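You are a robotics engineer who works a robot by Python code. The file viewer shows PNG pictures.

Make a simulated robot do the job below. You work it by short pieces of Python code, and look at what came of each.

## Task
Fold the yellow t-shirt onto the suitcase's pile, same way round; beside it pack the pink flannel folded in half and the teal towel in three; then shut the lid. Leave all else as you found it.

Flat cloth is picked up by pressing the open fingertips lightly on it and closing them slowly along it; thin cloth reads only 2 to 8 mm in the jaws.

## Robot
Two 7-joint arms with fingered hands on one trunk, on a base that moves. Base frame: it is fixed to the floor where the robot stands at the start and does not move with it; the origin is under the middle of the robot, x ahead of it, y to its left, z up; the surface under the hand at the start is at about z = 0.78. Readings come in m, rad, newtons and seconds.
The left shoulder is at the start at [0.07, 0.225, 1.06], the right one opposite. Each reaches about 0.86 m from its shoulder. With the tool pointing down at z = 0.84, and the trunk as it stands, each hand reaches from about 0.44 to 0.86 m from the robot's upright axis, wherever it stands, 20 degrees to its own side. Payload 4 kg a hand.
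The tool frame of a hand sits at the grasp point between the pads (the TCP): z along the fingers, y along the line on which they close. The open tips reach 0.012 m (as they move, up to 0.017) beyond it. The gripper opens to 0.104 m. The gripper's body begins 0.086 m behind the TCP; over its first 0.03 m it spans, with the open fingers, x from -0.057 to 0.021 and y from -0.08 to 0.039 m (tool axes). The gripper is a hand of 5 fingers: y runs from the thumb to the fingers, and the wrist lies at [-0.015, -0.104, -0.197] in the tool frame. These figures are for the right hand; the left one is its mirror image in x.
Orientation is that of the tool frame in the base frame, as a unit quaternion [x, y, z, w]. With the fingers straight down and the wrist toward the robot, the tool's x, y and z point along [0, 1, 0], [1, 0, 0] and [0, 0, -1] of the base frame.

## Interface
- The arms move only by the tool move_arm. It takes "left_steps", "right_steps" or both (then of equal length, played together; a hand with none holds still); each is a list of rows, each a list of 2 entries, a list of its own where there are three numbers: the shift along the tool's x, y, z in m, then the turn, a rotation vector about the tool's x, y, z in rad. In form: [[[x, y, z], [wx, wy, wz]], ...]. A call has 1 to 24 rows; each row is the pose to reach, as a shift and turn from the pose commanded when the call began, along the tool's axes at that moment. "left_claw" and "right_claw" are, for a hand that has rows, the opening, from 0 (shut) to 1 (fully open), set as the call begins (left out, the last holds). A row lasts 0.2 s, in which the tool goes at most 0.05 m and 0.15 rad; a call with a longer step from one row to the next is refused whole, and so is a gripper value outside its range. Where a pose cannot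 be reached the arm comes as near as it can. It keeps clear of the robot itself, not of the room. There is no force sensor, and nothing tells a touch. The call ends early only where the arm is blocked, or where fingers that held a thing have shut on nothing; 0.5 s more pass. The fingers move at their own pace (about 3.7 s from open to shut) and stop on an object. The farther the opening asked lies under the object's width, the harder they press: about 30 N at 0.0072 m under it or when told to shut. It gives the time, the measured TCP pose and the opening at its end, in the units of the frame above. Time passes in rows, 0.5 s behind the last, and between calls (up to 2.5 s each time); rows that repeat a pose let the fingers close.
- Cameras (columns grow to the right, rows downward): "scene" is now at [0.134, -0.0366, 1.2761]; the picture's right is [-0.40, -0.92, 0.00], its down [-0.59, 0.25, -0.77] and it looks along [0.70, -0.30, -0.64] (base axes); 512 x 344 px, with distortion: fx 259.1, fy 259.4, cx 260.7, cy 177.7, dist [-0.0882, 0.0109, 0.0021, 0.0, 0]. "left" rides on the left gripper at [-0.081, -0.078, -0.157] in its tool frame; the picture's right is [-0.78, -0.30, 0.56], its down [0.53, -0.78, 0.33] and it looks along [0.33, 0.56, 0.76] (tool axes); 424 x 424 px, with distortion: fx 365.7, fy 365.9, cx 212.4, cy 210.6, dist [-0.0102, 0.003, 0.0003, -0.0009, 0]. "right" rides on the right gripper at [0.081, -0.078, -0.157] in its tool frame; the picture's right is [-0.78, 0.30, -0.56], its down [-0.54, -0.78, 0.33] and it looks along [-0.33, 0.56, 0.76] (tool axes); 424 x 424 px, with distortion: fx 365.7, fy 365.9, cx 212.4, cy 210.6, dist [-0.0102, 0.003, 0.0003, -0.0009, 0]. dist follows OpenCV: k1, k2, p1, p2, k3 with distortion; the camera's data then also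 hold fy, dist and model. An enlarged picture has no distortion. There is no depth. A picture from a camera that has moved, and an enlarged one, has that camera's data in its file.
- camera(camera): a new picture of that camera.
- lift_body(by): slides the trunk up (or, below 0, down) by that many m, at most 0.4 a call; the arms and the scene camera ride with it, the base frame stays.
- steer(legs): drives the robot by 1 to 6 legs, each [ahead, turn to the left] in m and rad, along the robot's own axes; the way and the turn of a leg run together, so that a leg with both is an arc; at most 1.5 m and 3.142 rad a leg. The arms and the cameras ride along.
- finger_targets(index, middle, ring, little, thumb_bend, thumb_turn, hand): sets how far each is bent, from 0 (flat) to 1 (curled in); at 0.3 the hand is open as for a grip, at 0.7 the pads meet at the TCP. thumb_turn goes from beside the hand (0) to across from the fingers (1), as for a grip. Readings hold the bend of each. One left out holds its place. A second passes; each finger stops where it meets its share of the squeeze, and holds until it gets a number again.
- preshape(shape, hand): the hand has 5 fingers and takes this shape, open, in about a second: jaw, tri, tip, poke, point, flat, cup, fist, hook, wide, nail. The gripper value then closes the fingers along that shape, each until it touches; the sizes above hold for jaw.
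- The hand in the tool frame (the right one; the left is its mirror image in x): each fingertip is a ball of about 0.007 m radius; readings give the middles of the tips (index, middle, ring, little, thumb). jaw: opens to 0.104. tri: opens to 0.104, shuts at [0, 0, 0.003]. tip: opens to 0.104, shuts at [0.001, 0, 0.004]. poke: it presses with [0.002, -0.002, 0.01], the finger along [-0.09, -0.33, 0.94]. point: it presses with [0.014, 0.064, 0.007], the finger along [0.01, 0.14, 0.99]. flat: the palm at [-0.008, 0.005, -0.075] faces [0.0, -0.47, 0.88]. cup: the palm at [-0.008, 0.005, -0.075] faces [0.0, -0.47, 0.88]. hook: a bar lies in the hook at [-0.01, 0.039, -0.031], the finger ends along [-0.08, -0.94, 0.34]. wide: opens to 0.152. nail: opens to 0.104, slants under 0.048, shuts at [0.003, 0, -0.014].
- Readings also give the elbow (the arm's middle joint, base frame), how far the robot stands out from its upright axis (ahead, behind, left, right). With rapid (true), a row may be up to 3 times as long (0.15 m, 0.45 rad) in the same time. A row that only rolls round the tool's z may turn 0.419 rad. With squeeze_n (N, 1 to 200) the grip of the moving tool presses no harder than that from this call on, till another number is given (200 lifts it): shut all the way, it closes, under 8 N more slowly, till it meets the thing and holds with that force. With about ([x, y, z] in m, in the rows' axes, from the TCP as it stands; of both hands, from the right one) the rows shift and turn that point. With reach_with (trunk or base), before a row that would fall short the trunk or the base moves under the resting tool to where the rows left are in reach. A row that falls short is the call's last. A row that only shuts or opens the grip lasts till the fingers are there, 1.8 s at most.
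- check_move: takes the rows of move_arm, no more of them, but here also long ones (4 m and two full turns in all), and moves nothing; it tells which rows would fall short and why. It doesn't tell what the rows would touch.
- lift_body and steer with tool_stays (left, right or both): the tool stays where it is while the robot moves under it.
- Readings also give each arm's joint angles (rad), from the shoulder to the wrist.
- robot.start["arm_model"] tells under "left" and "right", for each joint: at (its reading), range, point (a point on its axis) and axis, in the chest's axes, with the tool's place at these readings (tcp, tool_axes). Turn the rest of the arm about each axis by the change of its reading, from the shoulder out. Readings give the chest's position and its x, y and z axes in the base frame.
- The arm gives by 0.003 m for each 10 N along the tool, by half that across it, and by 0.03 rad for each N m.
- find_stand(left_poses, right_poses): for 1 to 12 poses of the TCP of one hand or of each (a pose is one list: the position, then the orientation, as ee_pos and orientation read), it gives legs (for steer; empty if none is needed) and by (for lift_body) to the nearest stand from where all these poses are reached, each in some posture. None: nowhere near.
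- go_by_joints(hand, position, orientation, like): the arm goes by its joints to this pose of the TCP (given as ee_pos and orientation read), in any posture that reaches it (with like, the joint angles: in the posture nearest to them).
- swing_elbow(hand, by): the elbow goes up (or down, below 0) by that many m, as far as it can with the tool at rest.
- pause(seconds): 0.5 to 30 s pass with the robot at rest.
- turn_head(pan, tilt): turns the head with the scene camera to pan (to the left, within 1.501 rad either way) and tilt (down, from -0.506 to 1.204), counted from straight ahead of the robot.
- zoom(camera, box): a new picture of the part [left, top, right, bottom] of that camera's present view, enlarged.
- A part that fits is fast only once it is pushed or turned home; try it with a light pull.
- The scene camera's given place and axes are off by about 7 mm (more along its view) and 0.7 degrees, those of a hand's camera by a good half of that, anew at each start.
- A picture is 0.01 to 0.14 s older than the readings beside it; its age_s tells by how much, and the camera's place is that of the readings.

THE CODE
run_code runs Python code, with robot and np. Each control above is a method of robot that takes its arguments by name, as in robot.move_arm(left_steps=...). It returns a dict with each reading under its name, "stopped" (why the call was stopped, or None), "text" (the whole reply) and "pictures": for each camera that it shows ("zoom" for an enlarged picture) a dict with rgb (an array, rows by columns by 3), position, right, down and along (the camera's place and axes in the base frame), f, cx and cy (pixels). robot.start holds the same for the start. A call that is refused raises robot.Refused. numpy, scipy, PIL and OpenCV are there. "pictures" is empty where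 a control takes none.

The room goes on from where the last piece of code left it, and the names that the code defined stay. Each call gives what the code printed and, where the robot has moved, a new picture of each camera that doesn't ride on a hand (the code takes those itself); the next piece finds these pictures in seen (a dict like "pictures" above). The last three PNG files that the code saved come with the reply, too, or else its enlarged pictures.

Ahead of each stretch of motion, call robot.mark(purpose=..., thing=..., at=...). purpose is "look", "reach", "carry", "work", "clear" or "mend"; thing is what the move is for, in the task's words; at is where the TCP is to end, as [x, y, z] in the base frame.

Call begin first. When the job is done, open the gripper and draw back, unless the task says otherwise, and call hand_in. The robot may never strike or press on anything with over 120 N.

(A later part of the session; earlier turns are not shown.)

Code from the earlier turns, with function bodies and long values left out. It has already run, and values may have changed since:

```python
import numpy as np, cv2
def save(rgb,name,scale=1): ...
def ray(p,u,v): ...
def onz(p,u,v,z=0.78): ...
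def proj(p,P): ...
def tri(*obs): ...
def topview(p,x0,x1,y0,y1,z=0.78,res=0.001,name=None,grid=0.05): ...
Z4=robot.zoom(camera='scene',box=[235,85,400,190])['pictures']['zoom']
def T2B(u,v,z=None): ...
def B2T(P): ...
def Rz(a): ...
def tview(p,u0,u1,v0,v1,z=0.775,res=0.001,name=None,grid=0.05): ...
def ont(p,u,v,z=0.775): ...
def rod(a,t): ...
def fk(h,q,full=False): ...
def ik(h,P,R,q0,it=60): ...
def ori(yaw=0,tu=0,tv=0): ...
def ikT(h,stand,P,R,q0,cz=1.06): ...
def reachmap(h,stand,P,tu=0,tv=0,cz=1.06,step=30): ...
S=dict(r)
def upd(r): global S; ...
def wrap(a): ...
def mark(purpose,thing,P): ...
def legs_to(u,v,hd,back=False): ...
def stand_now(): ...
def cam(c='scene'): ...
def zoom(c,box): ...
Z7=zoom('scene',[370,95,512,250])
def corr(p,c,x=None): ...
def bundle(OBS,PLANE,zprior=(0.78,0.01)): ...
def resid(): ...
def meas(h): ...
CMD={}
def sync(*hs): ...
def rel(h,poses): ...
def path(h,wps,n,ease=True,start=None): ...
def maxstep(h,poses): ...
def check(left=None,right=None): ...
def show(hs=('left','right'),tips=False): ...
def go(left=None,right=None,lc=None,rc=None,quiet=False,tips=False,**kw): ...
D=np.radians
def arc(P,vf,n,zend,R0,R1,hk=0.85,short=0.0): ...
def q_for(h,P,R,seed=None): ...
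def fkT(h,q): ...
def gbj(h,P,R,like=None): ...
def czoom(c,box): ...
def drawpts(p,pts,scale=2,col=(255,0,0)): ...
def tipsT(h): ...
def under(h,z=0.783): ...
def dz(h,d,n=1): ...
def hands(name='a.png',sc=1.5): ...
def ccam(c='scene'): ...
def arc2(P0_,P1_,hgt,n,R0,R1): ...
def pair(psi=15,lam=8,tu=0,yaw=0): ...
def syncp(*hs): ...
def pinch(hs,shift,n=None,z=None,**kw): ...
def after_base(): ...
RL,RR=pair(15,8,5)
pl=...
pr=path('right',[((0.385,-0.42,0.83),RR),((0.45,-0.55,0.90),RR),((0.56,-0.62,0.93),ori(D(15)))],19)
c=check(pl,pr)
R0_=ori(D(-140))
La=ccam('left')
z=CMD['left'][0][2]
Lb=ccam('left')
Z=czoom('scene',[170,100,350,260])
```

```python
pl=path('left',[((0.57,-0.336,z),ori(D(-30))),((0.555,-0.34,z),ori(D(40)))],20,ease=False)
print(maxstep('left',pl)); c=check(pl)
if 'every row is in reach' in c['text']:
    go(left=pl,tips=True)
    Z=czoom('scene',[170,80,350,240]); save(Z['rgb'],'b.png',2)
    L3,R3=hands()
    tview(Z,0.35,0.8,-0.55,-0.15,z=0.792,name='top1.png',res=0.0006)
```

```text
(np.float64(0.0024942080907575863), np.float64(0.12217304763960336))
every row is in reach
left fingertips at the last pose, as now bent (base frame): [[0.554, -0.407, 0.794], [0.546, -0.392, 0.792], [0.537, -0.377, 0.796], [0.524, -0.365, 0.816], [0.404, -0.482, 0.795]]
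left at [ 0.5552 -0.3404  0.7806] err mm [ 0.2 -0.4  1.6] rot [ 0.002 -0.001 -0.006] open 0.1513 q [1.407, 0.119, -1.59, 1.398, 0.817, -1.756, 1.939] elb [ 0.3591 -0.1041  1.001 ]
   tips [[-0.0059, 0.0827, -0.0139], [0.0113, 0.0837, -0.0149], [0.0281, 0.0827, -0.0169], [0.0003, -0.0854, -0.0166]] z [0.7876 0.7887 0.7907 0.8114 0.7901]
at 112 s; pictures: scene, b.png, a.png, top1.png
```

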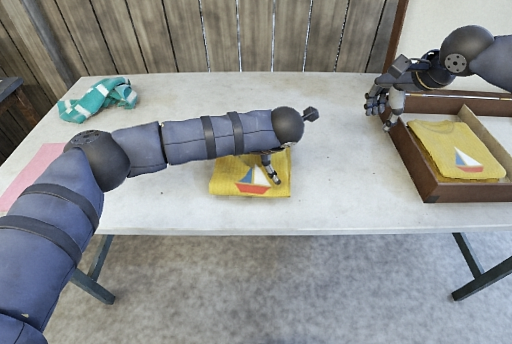

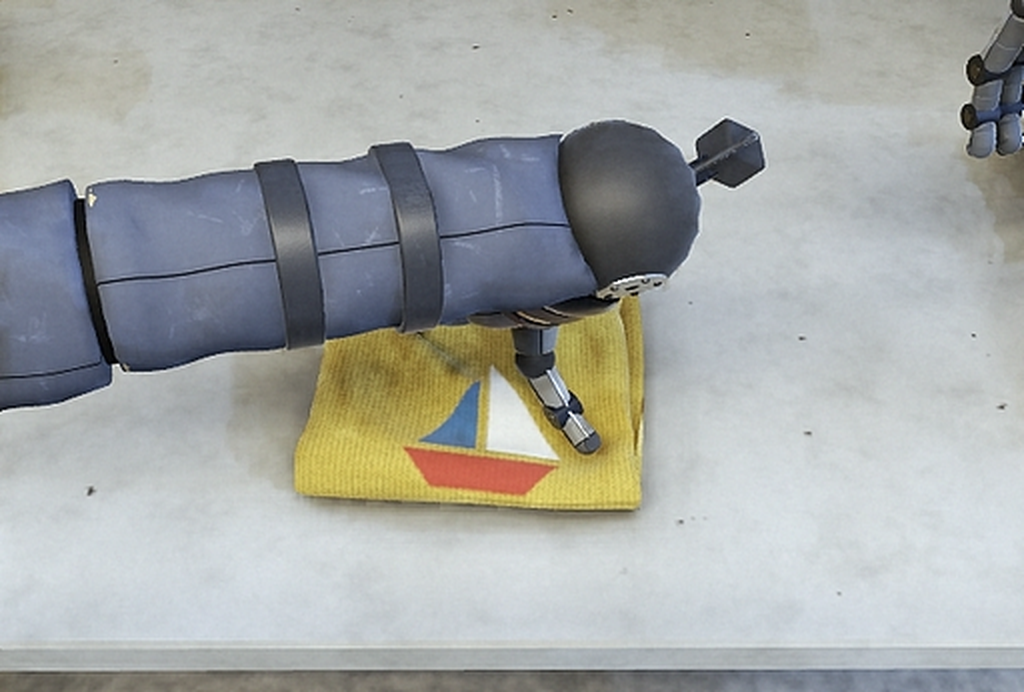

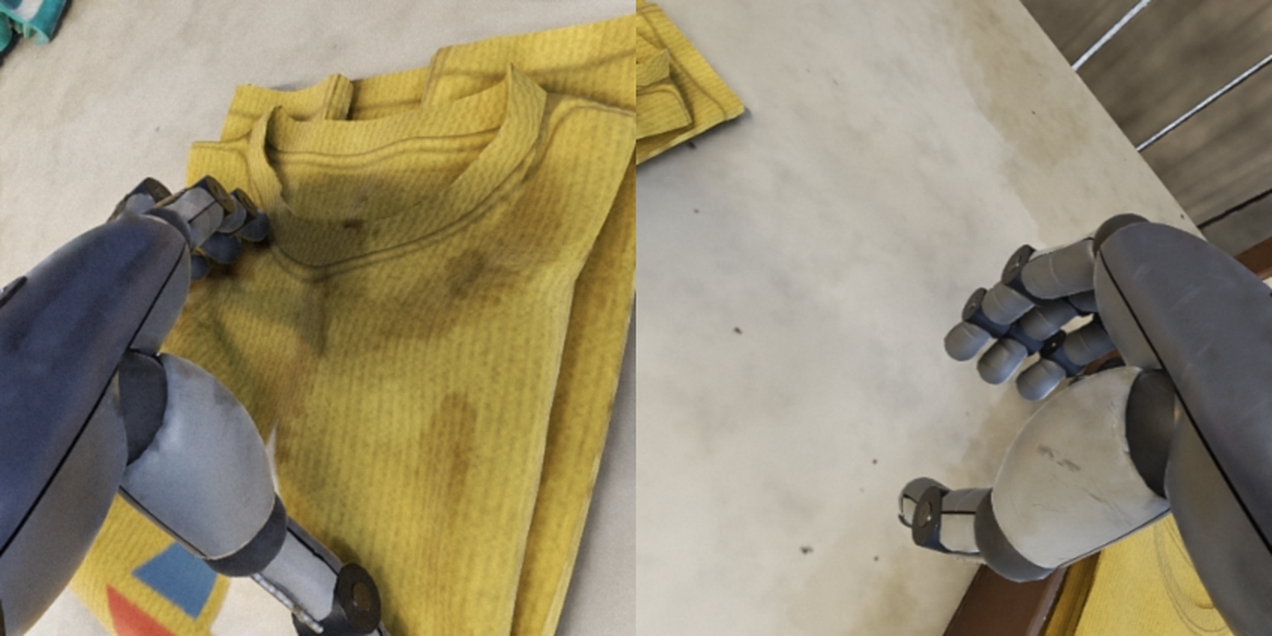

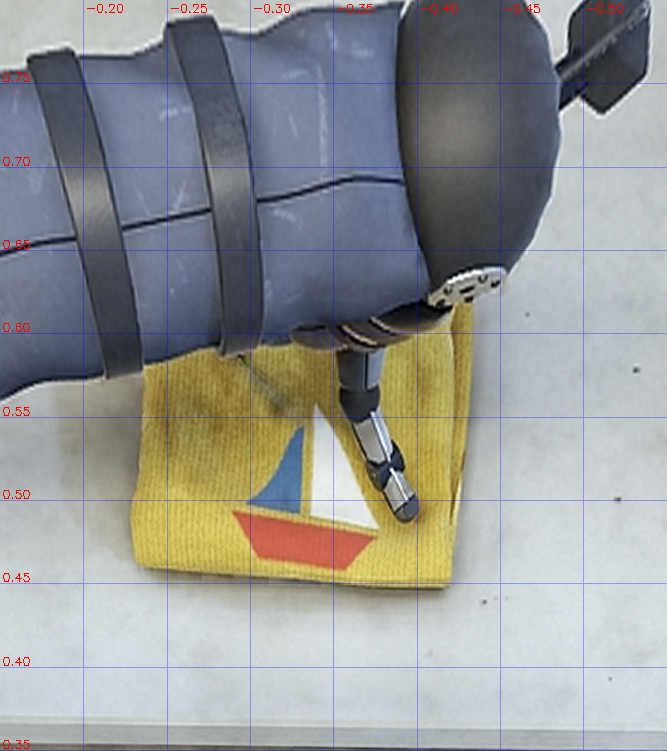

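```python
pl=path('left',[((0.555,-0.34,z),ori(D(44.5)))],2,ease=False)
pl+=path('left',[((0.555,-0.34,z+0.05),ori(D(44.5)))],3,start=pl[-1])
go(left=pl,quiet=True)
r=upd(robot.preshape(shape='jaw',hand='left'))
RL,RR=pair(15,8,0)
mark('reach','yellow t-shirt',(0.66,-0.26,0.86))
pl=path('left',[((0.66,-0.24,0.87),RL)],9); pr=path('right',[((0.66,-0.44,0.87),RR)],9)
go(pl,pr,lc=0.06,rc=0.06)
Z=czoom('scene',[170,70,350,230]); save(Z['rgb'],'b.png',2)
L3,R3=hands()
a=tview(L3,0.42,0.8,-0.5,-0.18,z=0.792,res=0.0006);b=tview(R3,0.42,0.8,-0.5,-0.18,z=0.792,res=0.0006); save(np.hstack([a,b]),'top1.png')
```

```text
left at [ 0.6601 -0.2402  0.87  ] err mm [ 0.1 -0.2  0. ] rot [-0.002 -0.004  0.   ] open 0.061 q [1.501, 0.539, -1.447, 1.312, 1.236, -0.988, 0.616] elb [0.3256 0.029  1.039 ]
right at [ 0.6589 -0.4404  0.8707] err mm [-1.1 -0.4  0.7] rot [-0.003 -0.    -0.001] open 0.0586 q [1.861, 0.445, -2.061, 1.307, 1.593, -0.668, 0.731] elb [ 0.3295 -0.6992  1.135 ]
at 119 s; pictures: scene, b.png, a.png, top1.png
```

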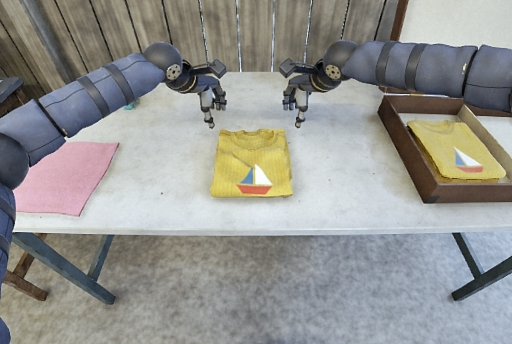

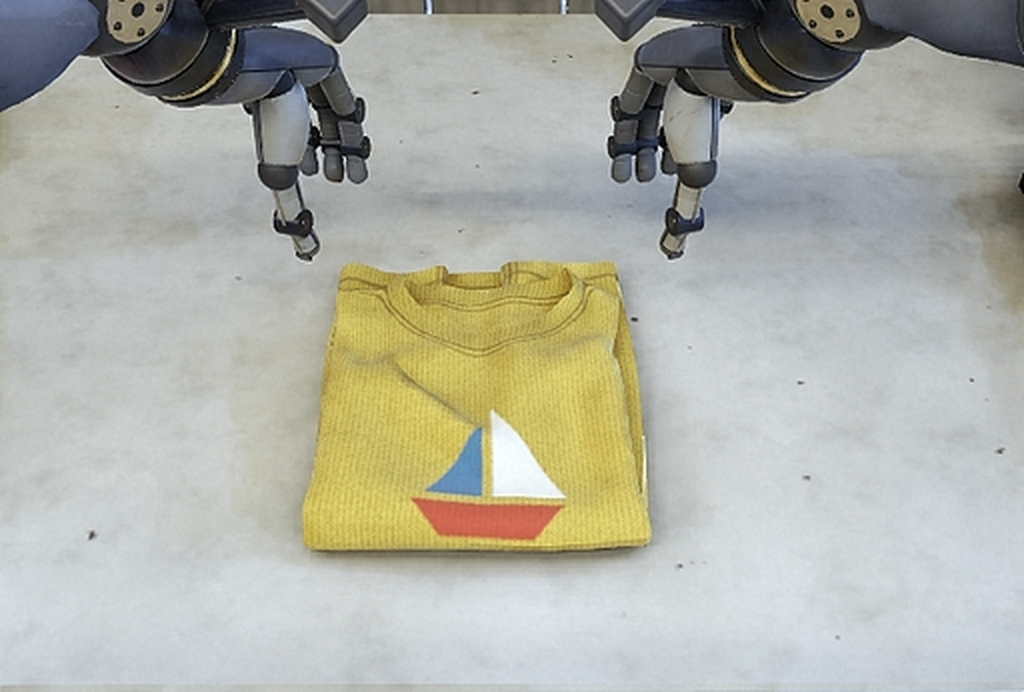

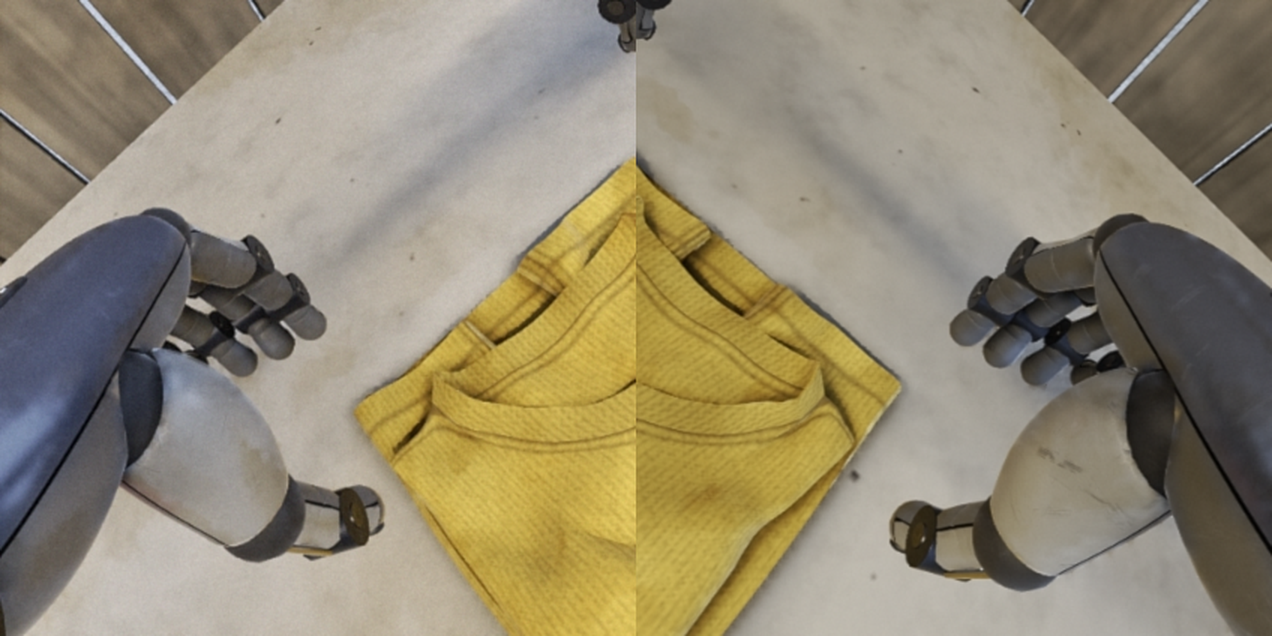

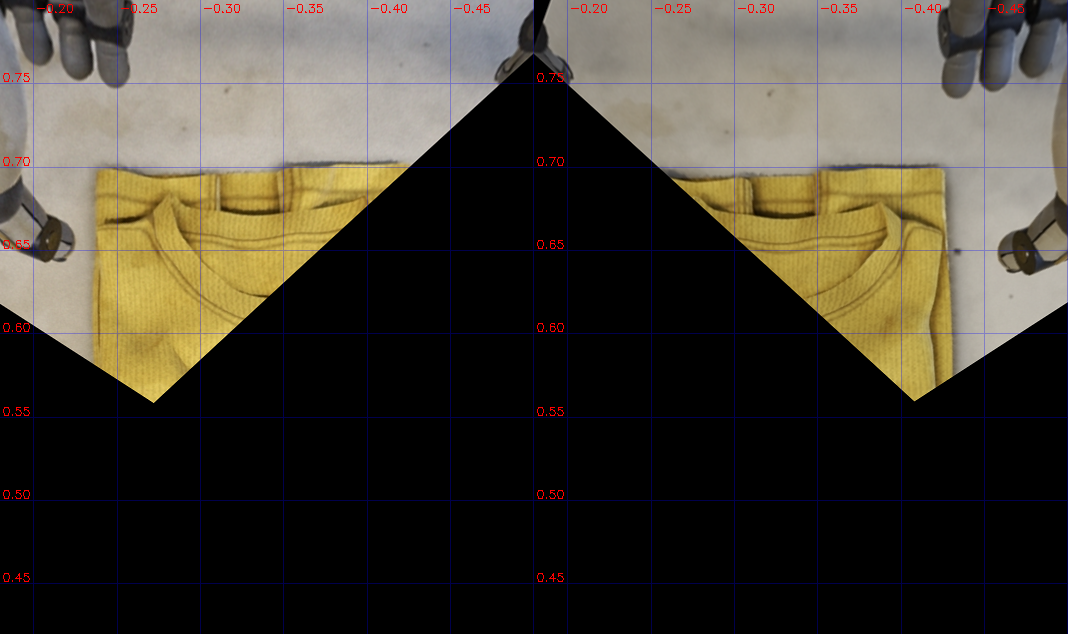

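```python
syncp()
RL,RR=pair(15,8,-3)
a=np.array([0.670,-0.262,0.7925]);b=np.array([0.672,-0.400,0.7925])
pl=path('left',[(a+[0,0,0.025],RL),(a,RL)],7);pr=path('right',[(b+[0,0,0.025],RR),(b,RR)],7)
c=check(pl,pr)
if 'every row is in reach' in c['text']:
    mark('reach','yellow t-shirt',a)
    go(pl,pr,tips=True)
    L3,R3=hands()
```

```text
every row is in reach
left fingertips at the last pose, as now bent (base frame): [[0.636, -0.41, 0.789], [0.644, -0.395, 0.786], [0.652, -0.38, 0.788], [0.661, -0.367, 0.797], [0.572, -0.371, 0.79]]
right fingertips at the last pose, as now bent (base frame): [[0.618, -0.514, 0.789], [0.619, -0.531, 0.786], [0.621, -0.549, 0.788], [0.624, -0.565, 0.797], [0.544, -0.525, 0.79]]
left at [ 0.6699 -0.2621  0.7965] err mm [-0.1 -0.1  4. ] rot [-0.003  0.001  0.001] open 0.0607 q [1.391, 0.426, -1.459, 1.147, 1.218, -0.915, 0.571] elb [ 0.3375 -0.0054  1.004 ]
   tips [[-0.0061, 0.037, 0.0035], [0.011, 0.0371, 0.0031], [0.0269, 0.0384, 0.0], [-0.0007, -0.0376, 0.0035]] z [0.7864 0.7842 0.7849 0.7944 0.7867]
right at [ 0.6728 -0.3995  0.7968] err mm [0.8 0.5 4.3] rot [ 0.007 -0.002 -0.004] open 0.059 q [1.695, 0.288, -2.059, 1.101, 1.621, -0.616, 0.698] elb [ 0.3545 -0.6504  1.087 ]
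   tips [[0.0058, 0.0362, 0.0039], [-0.011, 0.0372, 0.0038], [-0.0286, 0.037, -0.0003], [0.0002, -0.0378, 0.0022]] z [0.7865 0.784  0.7853 0.7945 0.7881]
at 121 s; pictures: scene, a.png
```

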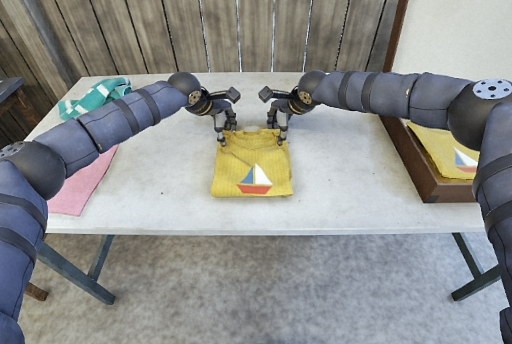

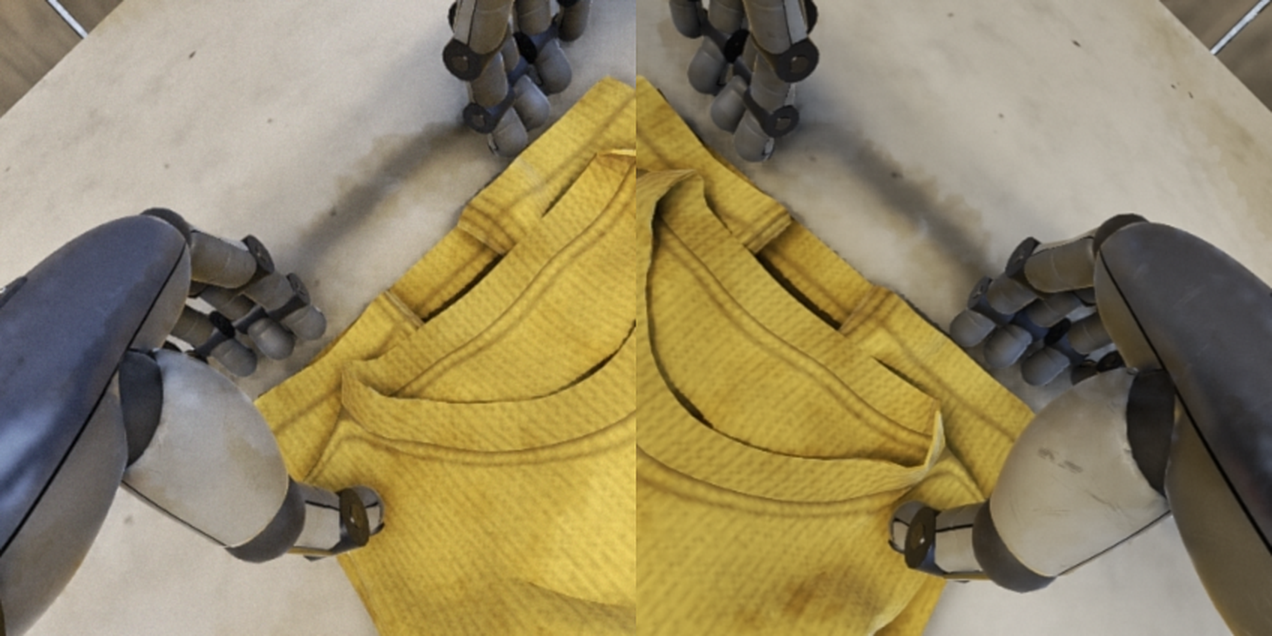

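```python
RL,RR=pair(15,6,-6)
go(path('left',[(a,RL)],2),path('right',[(b,RR)],2),tips=True)
mark('work','yellow t-shirt',a)
pinch(('left','right'),-0.026)
L3,R3=hands()
```

```text
left at [ 0.6695 -0.2627  0.7955] err mm [-0.5 -0.7  3. ] rot [-0.007 -0.003  0.001] open 0.0607 q [1.405, 0.389, -1.459, 1.086, 1.26, -0.97, 0.522] elb [ 0.3418 -0.0168  1.007 ]
   tips [[-0.0061, 0.037, 0.0035], [0.011, 0.0371, 0.0031], [0.0269, 0.0384, 0.0], [-0.0007, -0.0376, 0.0035]] z [0.7833 0.7814 0.7823 0.7919 0.7877]
right at [ 0.673  -0.3997  0.796 ] err mm [1.  0.3 3.5] rot [ 0.005 -0.008 -0.003] open 0.0595 q [1.681, 0.257, -2.032, 1.031, 1.682, -0.696, 0.609] elb [ 0.3564 -0.6398  1.083 ]
   tips [[0.0066, 0.0376, 0.004], [-0.011, 0.0372, 0.0038], [-0.0286, 0.037, -0.0003], [0.0002, -0.0378, 0.0022]] z [0.7835 0.7814 0.7832 0.7926 0.7893]
left at [ 0.6456 -0.2567  0.7966] err mm [ 0.7 -1.5  4.1] rot [-0.001 -0.004  0.   ] open 0.0 q [1.4, 0.464, -1.466, 1.237, 1.215, -0.993, 0.609] elb [0.333 0.007 1.007]
   tips [[-0.0059, 0.0047, 0.0051], [0.0113, 0.0049, 0.0053], [0.0261, 0.0003, 0.0014], [-0.0012, -0.015, 0.0029]] z [0.785  0.7826 0.7849 0.7955 0.7879]
right at [ 0.6485 -0.4052  0.7976] err mm [1.6 1.7 5.1] rot [ 0.007 -0.009 -0.003] open 0.0016 q [1.73, 0.323, -2.068, 1.197, 1.6, -0.674, 0.74] elb [ 0.3505 -0.6614  1.097 ]
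   tips [[0.0062, 0.0079, 0.0046], [-0.011, 0.0067, 0.005], [-0.0274, 0.0007, 0.0002], [0.0011, -0.0173, 0.0038]] z [0.7864 0.7838 0.7867 0.7978 0.7881]
at 125 s; pictures: scene, a.png
```

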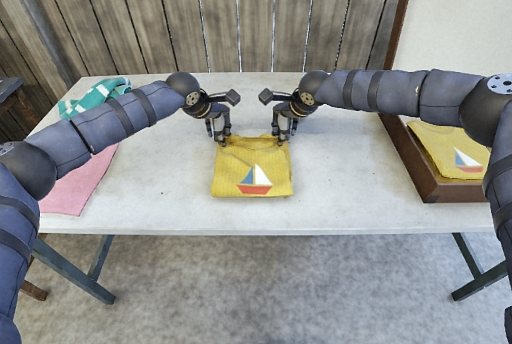

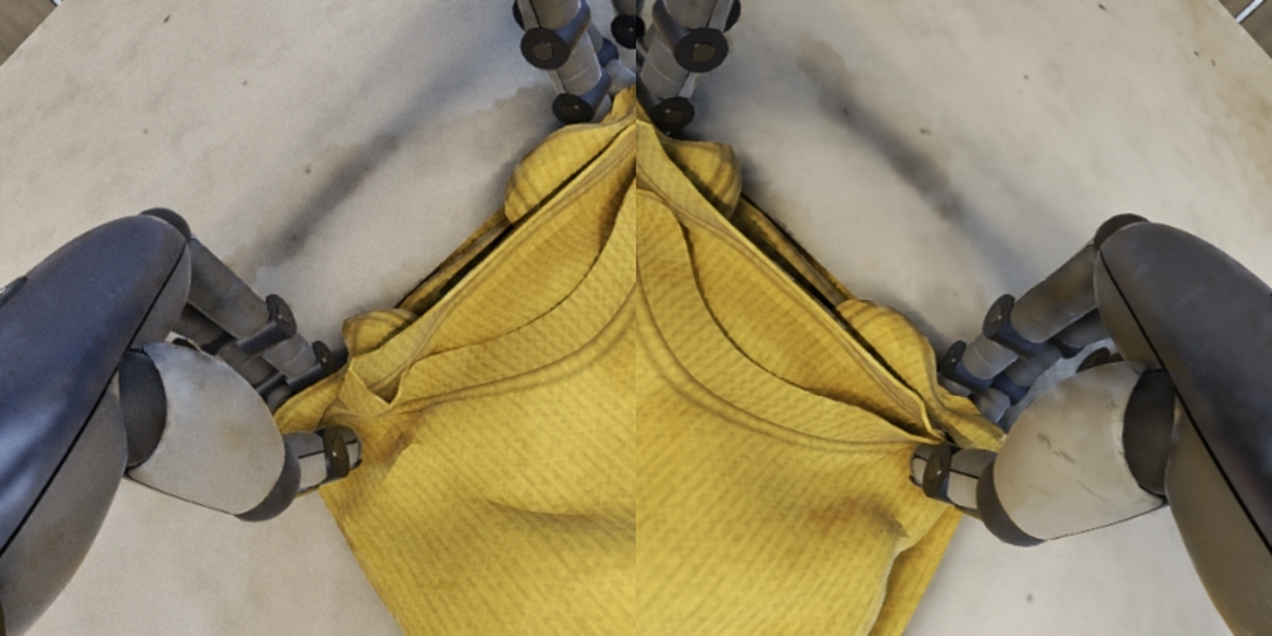

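```python
Zp=czoom('scene',[375,85,512,210]); save(Zp['rgb'],'top1.png',2)
mark('carry','yellow t-shirt',(0.52,-0.257,1.08))
vl,vr=-0.256,-0.406
W=[(0.642,0.83,0),(0.61,0.91,8),(0.55,0.975,15),(0.52,1.03,20),(0.52,1.085,22)]
pl=path('left',[((u,vl,z_),pair(15,8,t)[0]) for u,z_,t in W],16);pr=path('right',[((u+0.002,vr,z_),pair(15,8,t)[1]) for u,z_,t in W],16)
c=check(pl,pr)
if 'every row is in reach' in c['text']:
    go(pl,pr)
    Z=czoom('scene',[150,20,370,220]); save(Z['rgb'],'b.png',2)
    L3,R3=hands()
```

```text
every row is in reach
left fingertips at the last pose, as now bent (base frame): [[0.463, -0.361, 1.083], [0.47, -0.348, 1.082], [0.473, -0.328, 1.083], [0.478, -0.312, 1.095], [0.451, -0.35, 1.078]]
right fingertips at the last pose, as now bent (base frame): [[0.441, -0.493, 1.083], [0.442, -0.507, 1.083], [0.436, -0.528, 1.084], [0.434, -0.544, 1.096], [0.423, -0.499, 1.077]]
left at [ 0.5207 -0.2555  1.0849] err mm [ 0.7  0.5 -0.1] rot [ 0.     0.002 -0.001] open 0.0 q [1.798, 0.763, -1.269, 2.03, 1.042, -1.326, 1.061] elb [0.2767 0.0906 1.119 ]
right at [ 0.5234 -0.4057  1.085 ] err mm [1.4 0.3 0. ] rot [ 0.002 -0.001  0.002] open 0.0 q [2.393, 0.625, -1.984, 1.993, 1.189, -0.916, 1.374] elb [ 0.2298 -0.7516  1.254 ]
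at 130 s; pictures: scene, top1.png, b.png, a.png
```

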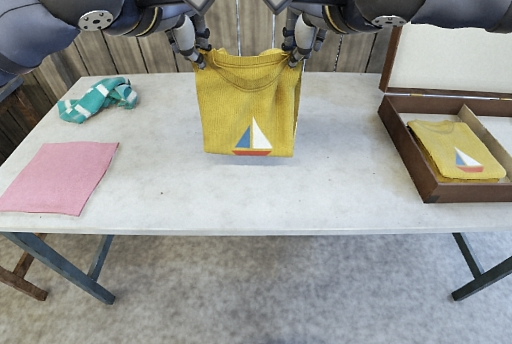

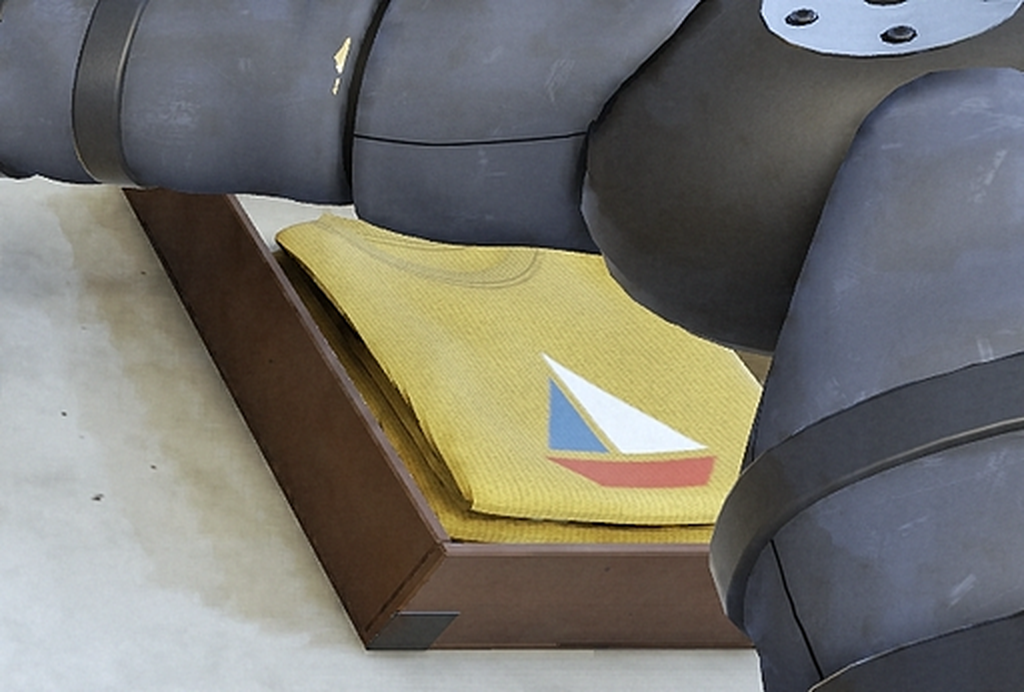

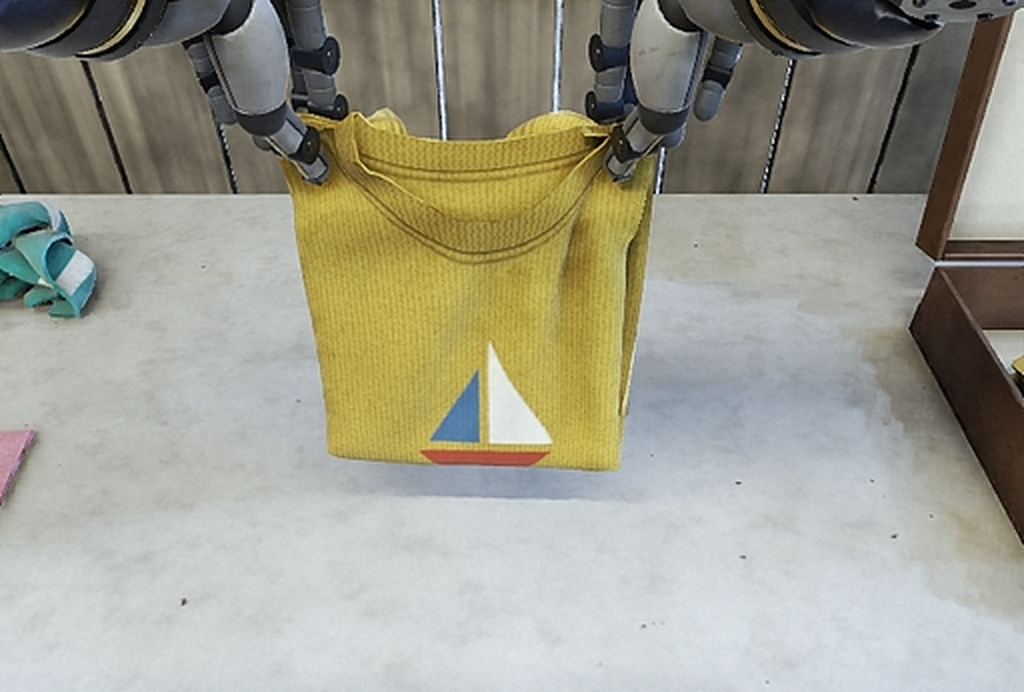

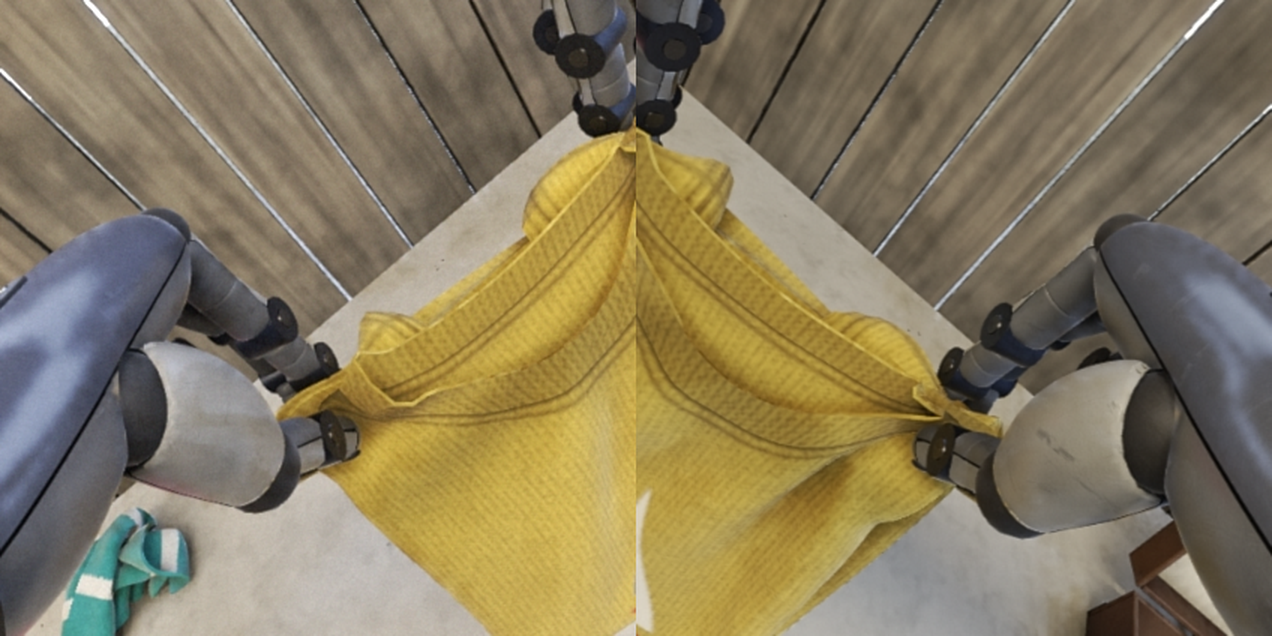

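```python
def onu(p,a,b,u):
    o,d=ray(p,a,b); o=B2T(o); d=B2T(d); return o+d*(u-o[0])/d[0]
print('bottom',onu(Z,165,228,0.52),onu(Z,309,235,0.52))
c7=corr(Z7,'scene'); c4=corr(Z4,'scene')
for n,a7,a4 in [('FL',(625,515),(555,495)),('FR',(968,490),(692,385)),('BR',(720,229),(430,300)),('BL',(430,243),(277,380))]:
    X,e=tri((c7,a7[0]/2,a7[1]/2),(c4,a4[0]/2,a4[1]/2)); print(n,B2T(X),np.round(e,4),ont(c7,a7[0]/2,a7[1]/2,0.812))
lg=legs_to(0.02,-0.905,0); print(lg)
mark('carry','yellow t-shirt',(0.58,-0.81,1.085))
r=upd(robot.steer(legs=lg)); sync(); print(stand_now(),CMD['left'][0],CMD['right'][0],S['left_opening'],S['right_opening'])
```

```text
bottom [ 0.52   -0.2291  0.8774] [ 0.52   -0.4244  0.8618]
FL [ 0.4842 -0.7904  0.822 ] [0.0014 0.0014] [ 0.492  -0.8003  0.812 ]
FR [ 0.4923 -0.977   0.8223] [0.0009 0.0009] [ 0.4999 -0.9914  0.812 ]
BR [ 0.7099 -0.9907  0.813 ] [0.001 0.001] [ 0.7096 -0.9916  0.812 ]
BL [ 0.6773 -0.7684  0.8384] [0.0013 0.0013] [ 0.704  -0.7933  0.812 ]
[[0, -1.4716981497123234], [0.5586091643704966, 0], [0, 1.4702302985443998]]
(0.029610762487636805, -0.9013919584425527, 0.054018089368433275) [ 0.5807 -0.7785  1.085 ] [ 0.5911 -0.9286  1.0848] 0.0 0.0
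at 141 s; pictures: scene
```

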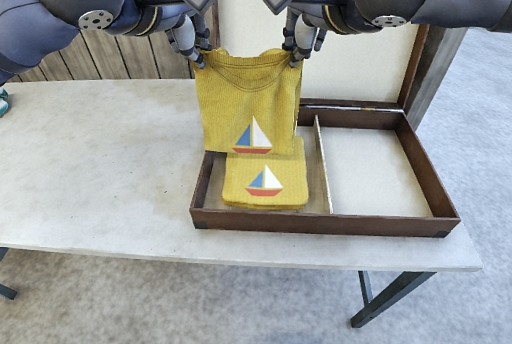

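```python
Z8=czoom('scene',[180,90,470,250]); save(Z8['rgb'],'b.png',2)
Z9=czoom('scene',[190,110,340,235]); save(Z9['rgb'],'a.png',2)
tview(Z8,0.40,0.85,-1.32,-0.70,z=0.817,name='top1.png',res=0.0006)
```

```text
at 141 s; pictures: b.png, a.png, top1.png
```

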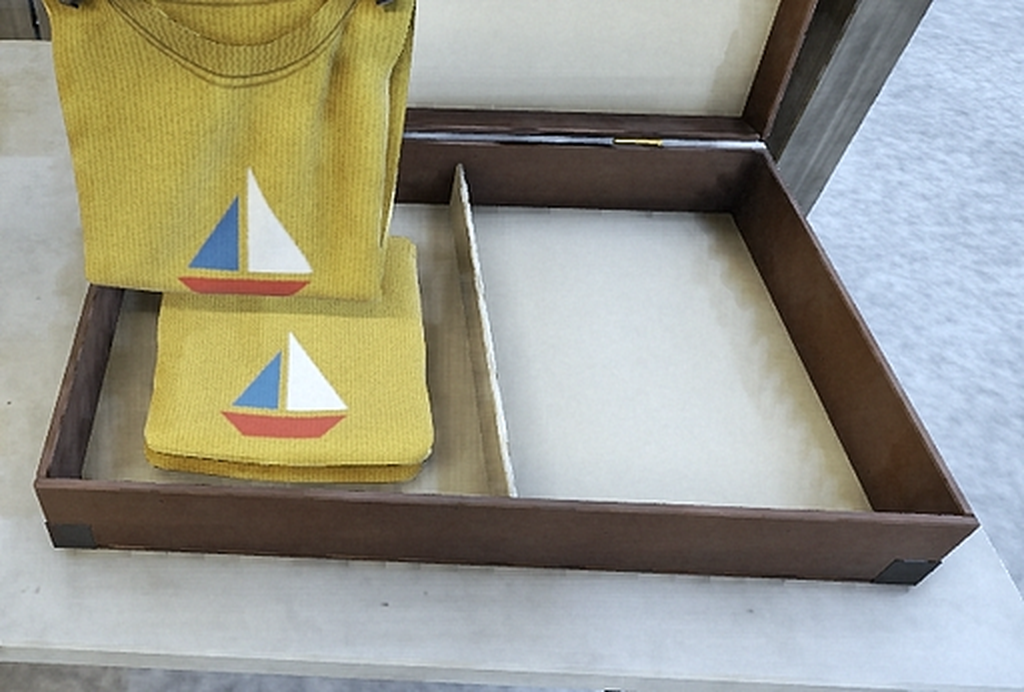

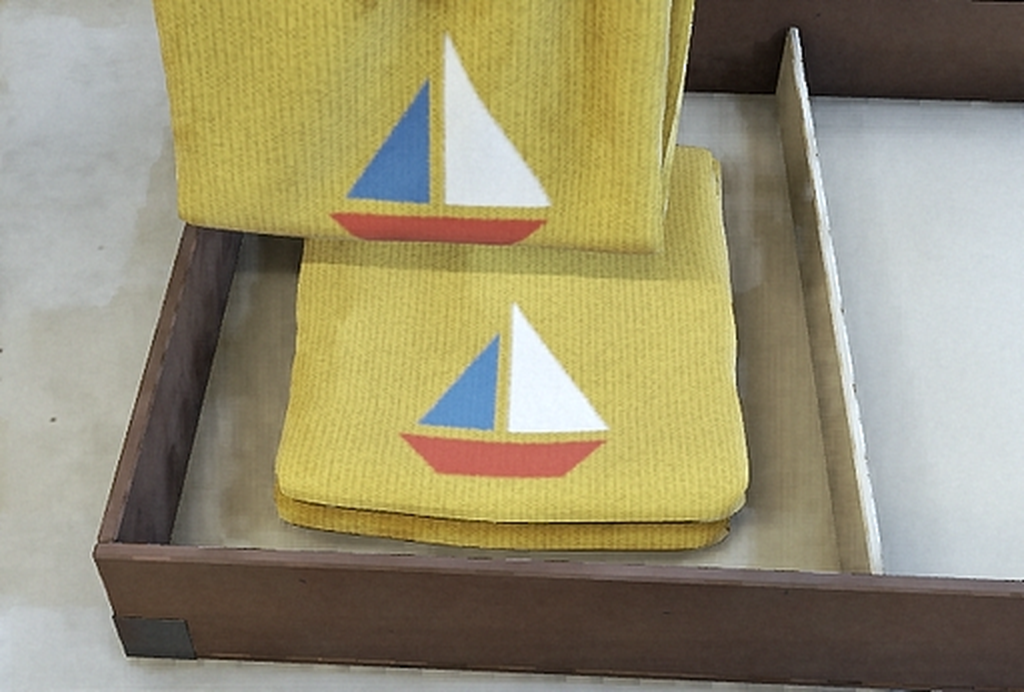

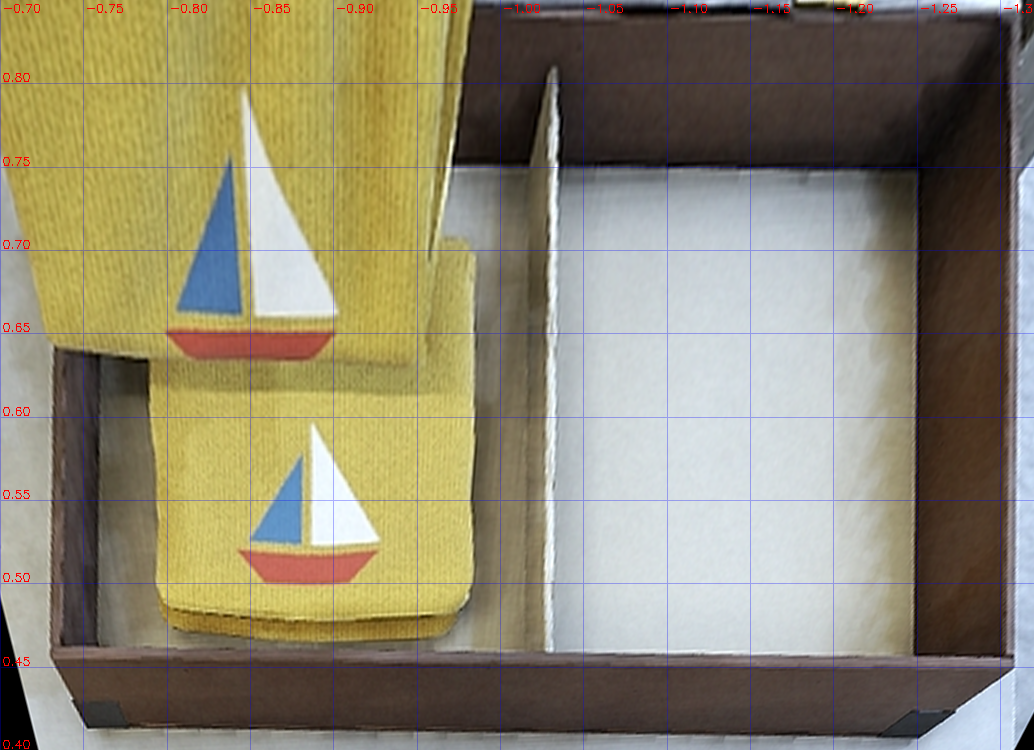

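```python
vl,vr=-0.814,-0.964
mark('carry','yellow t-shirt',(0.675,vl,0.846))
W=[(0.52,1.075,20),(0.494,1.045,18),(0.494,1.025,18)]
pl=path('left',[((u,vl,z_),pair(15,8,t)[0]) for u,z_,t in W],12);pr=path('right',[((u+0.002,vr,z_+0.008),pair(15,8,t)[1]) for u,z_,t in W],12)
W2=[(0.53,1.0,18),(0.58,0.96,16),(0.63,0.905,14),(0.665,0.865,12),(0.675,0.846,10)]
pl2=path('left',[((u,vl,z_),pair(15,8,t)[0]) for u,z_,t in W2],12,start=pl[-1]);pr2=path('right',[((u+0.006,vr,z_),pair(15,8,t)[1]) for u,z_,t in W2],12,start=pr[-1])
c=check(pl+pl2,pr+pr2)
if 'every row is in reach' in c['text']:
    go(pl,pr)
    Z9=czoom('scene',[190,110,340,235]); save(Z9['rgb'],'a.png',2)
```

```text
every row is in reach
left fingertips at the last pose, as now bent (base frame): [[0.505, -0.939, 0.843], [0.512, -0.927, 0.842], [0.516, -0.906, 0.843], [0.523, -0.89, 0.854], [0.493, -0.926, 0.841]]
right fingertips at the last pose, as now bent (base frame): [[0.486, -1.07, 0.843], [0.489, -1.085, 0.841], [0.482, -1.106, 0.844], [0.483, -1.122, 0.856], [0.469, -1.078, 0.841]]
left at [ 0.4941 -0.8147  1.0248] err mm [ 0.1 -0.7 -0.2] rot [ 0.001 -0.003  0.002] open 0.0 q [1.77, 0.763, -1.309, 2.328, 1.018, -1.422, 1.307] elb [ 0.321 -0.446  1.111]
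right at [ 0.4954 -0.9641  1.0328] err mm [-0.6 -0.1 -0.2] rot [-0.002 -0.001 -0.002] open 0.0 q [2.478, 0.759, -2.016, 2.367, 1.148, -1.065, 1.609] elb [ 0.2841 -1.3281  1.249 ]
at 144 s; pictures: scene, a.png
```

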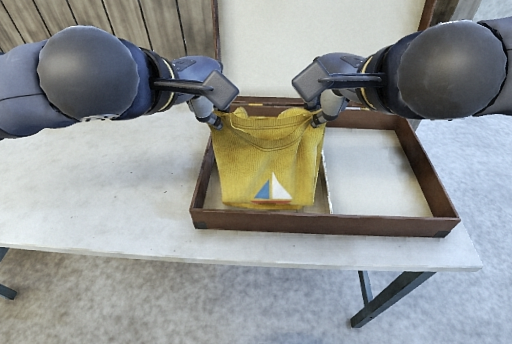

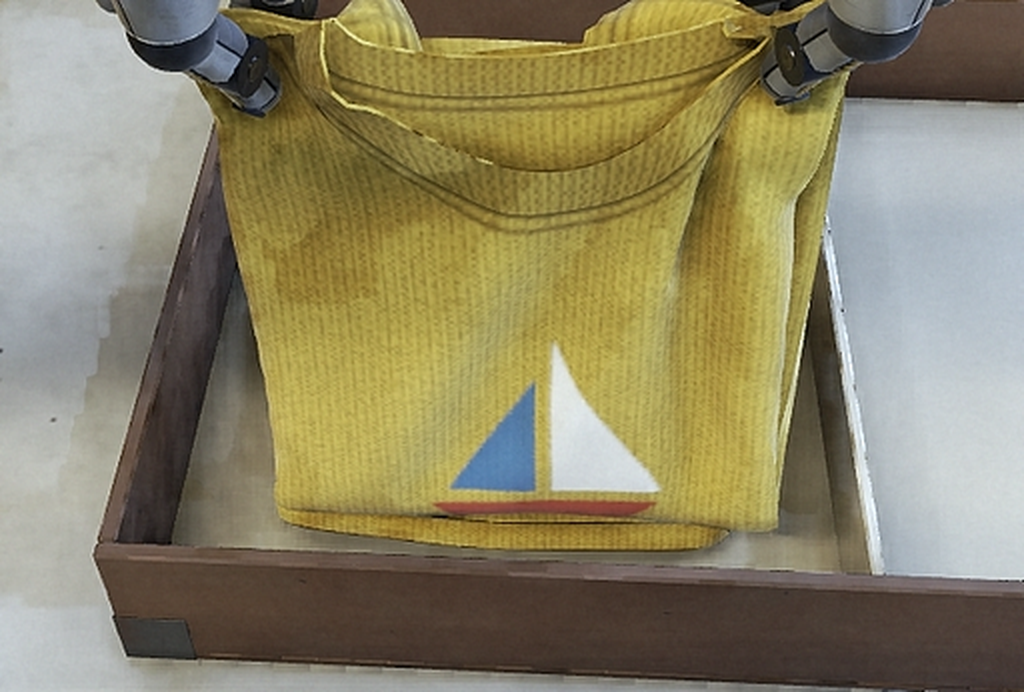

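```python
vl,vr=-0.810,-0.960
W2=[(0.53,0.995,18),(0.58,0.955,16),(0.63,0.905,14),(0.665,0.866,12),(0.674,0.848,10)]
pl2=path('left',[((u,vl,z_),pair(15,8,t)[0]) for u,z_,t in W2],14);pr2=path('right',[((u+0.006,vr,z_+0.002),pair(15,8,t)[1]) for u,z_,t in W2],14)
go(pl2,pr2,tips=True)
Z9=czoom('scene',[190,100,340,235]); save(Z9['rgb'],'b.png',2)
L3,R3=hands()
```

```text
left at [ 0.6736 -0.8103  0.8502] err mm [-0.4 -0.3  2.2] rot [-0.002 -0.002 -0.   ] open 0.0 q [1.447, 0.586, -1.513, 1.648, 0.855, -0.923, 0.983] elb [ 0.3617 -0.492   1.022 ]
   tips [[-0.0073, 0.005, 0.0053], [0.0071, 0.0051, 0.005], [0.0261, 0.0003, 0.0014], [-0.0012, -0.0124, 0.0031]] z [0.8397 0.8387 0.8395 0.851  0.8377]
right at [ 0.6791 -0.96    0.8517] err mm [-0.9 -0.   1.7] rot [ 0.004 -0.002 -0.003] open 0.0 q [1.929, 0.548, -2.18, 1.71, 0.888, -0.651, 1.482] elb [ 0.395  -1.2653  1.147 ]
   tips [[0.0069, 0.0061, 0.0055], [-0.0078, 0.0071, 0.006], [-0.0274, 0.0007, 0.0002], [0.0009, -0.012, 0.0024]] z [0.8412 0.8396 0.8421 0.8538 0.84  ]
at 148 s; pictures: scene, b.png, a.png
```

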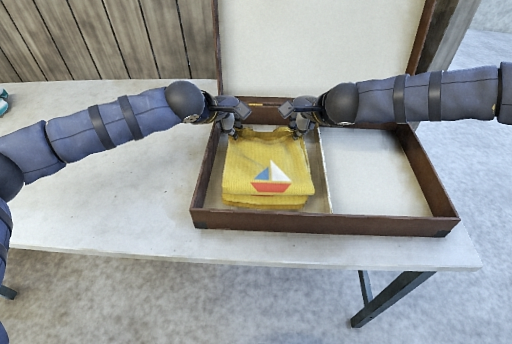

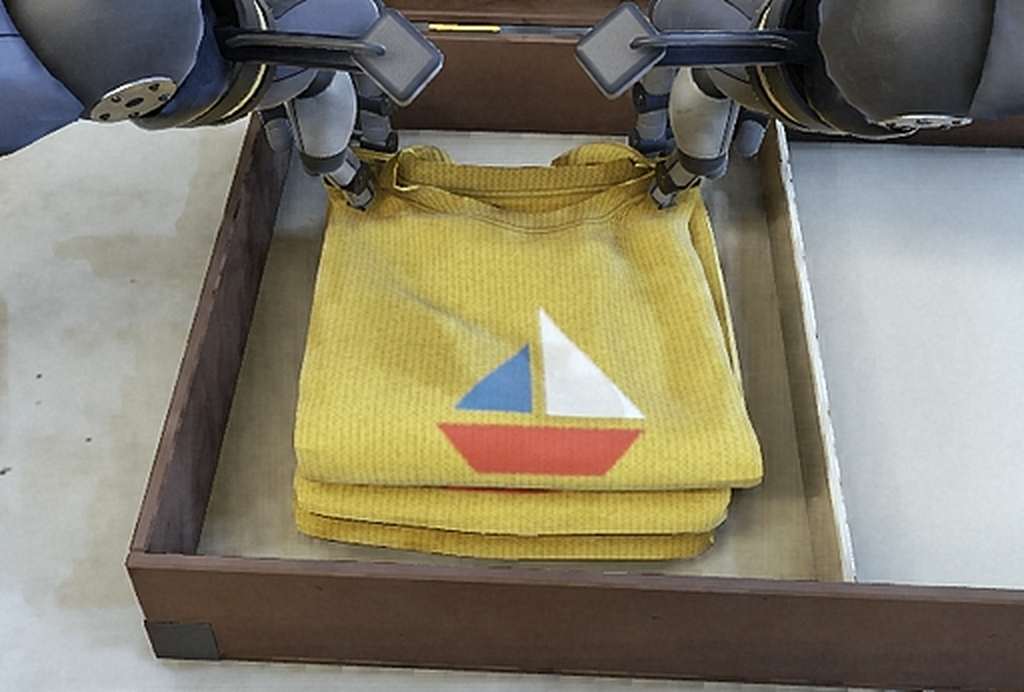

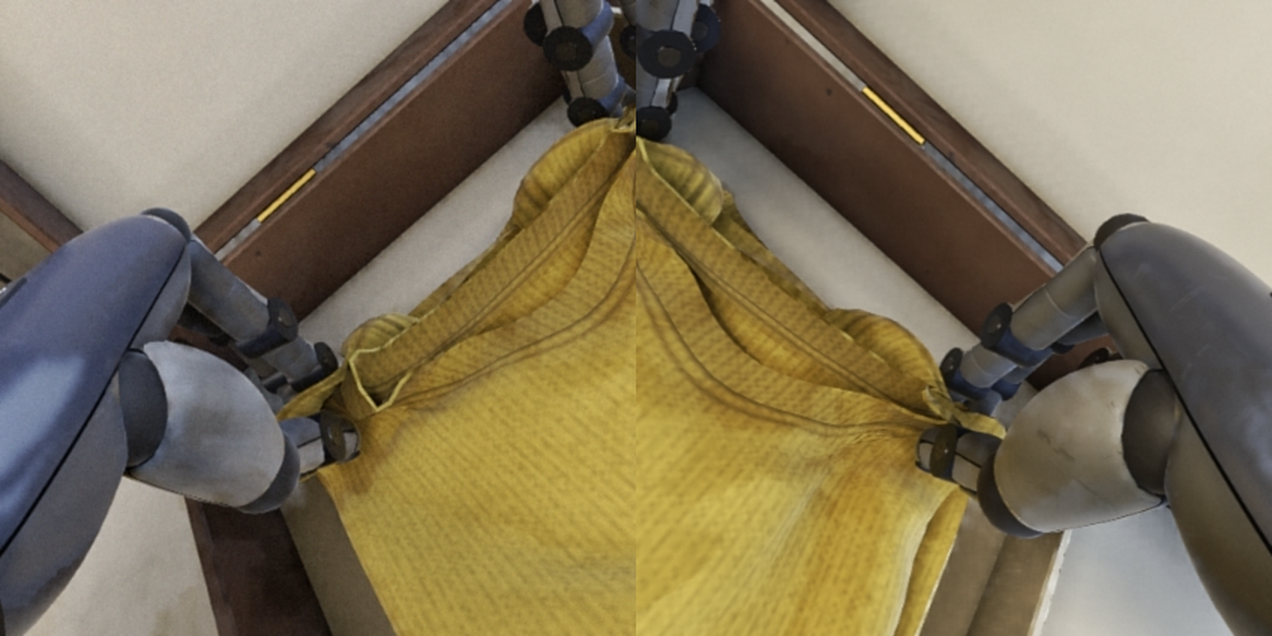

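```python
mark('clear','yellow t-shirt',(0.66,-0.80,0.95))
RL,RR=pair(15,8,4)
pl=path('left',[((0.73,vl,0.85),RL)],8,ease=False);pr=path('right',[((0.735,vr,0.851),RR)],8,ease=False)
pl+=path('left',[((0.73,vl,0.875),RL),((0.66,vl+0.03,0.96),pair(15,5,10)[0])],7,start=pl[-1]);pr+=path('right',[((0.735,vr,0.875),RR),((0.66,vr-0.04,0.96),pair(15,5,10)[1])],7,start=pr[-1])
go(pl,pr,lc=0.04,rc=0.04)
Z9=czoom('scene',[190,100,340,235]); save(Z9['rgb'],'b.png',2)
L3,R3=hands()
```

```text
left at [ 0.6608 -0.7801  0.9596] err mm [ 0.8 -0.1 -0.4] rot [ 0.    -0.002  0.003] open 0.041 q [1.649, 0.649, -1.445, 1.703, 1.08, -1.107, 0.857] elb [ 0.3502 -0.4749  1.081 ]
right at [ 0.6604 -1.0004  0.96  ] err mm [ 0.4 -0.4  0. ] rot [ 0.001 -0.003 -0.003] open 0.0395 q [2.171, 0.672, -2.135, 1.798, 1.239, -0.775, 1.15] elb [ 0.3492 -1.3019  1.199 ]
at 152 s; pictures: scene, b.png, a.png
```

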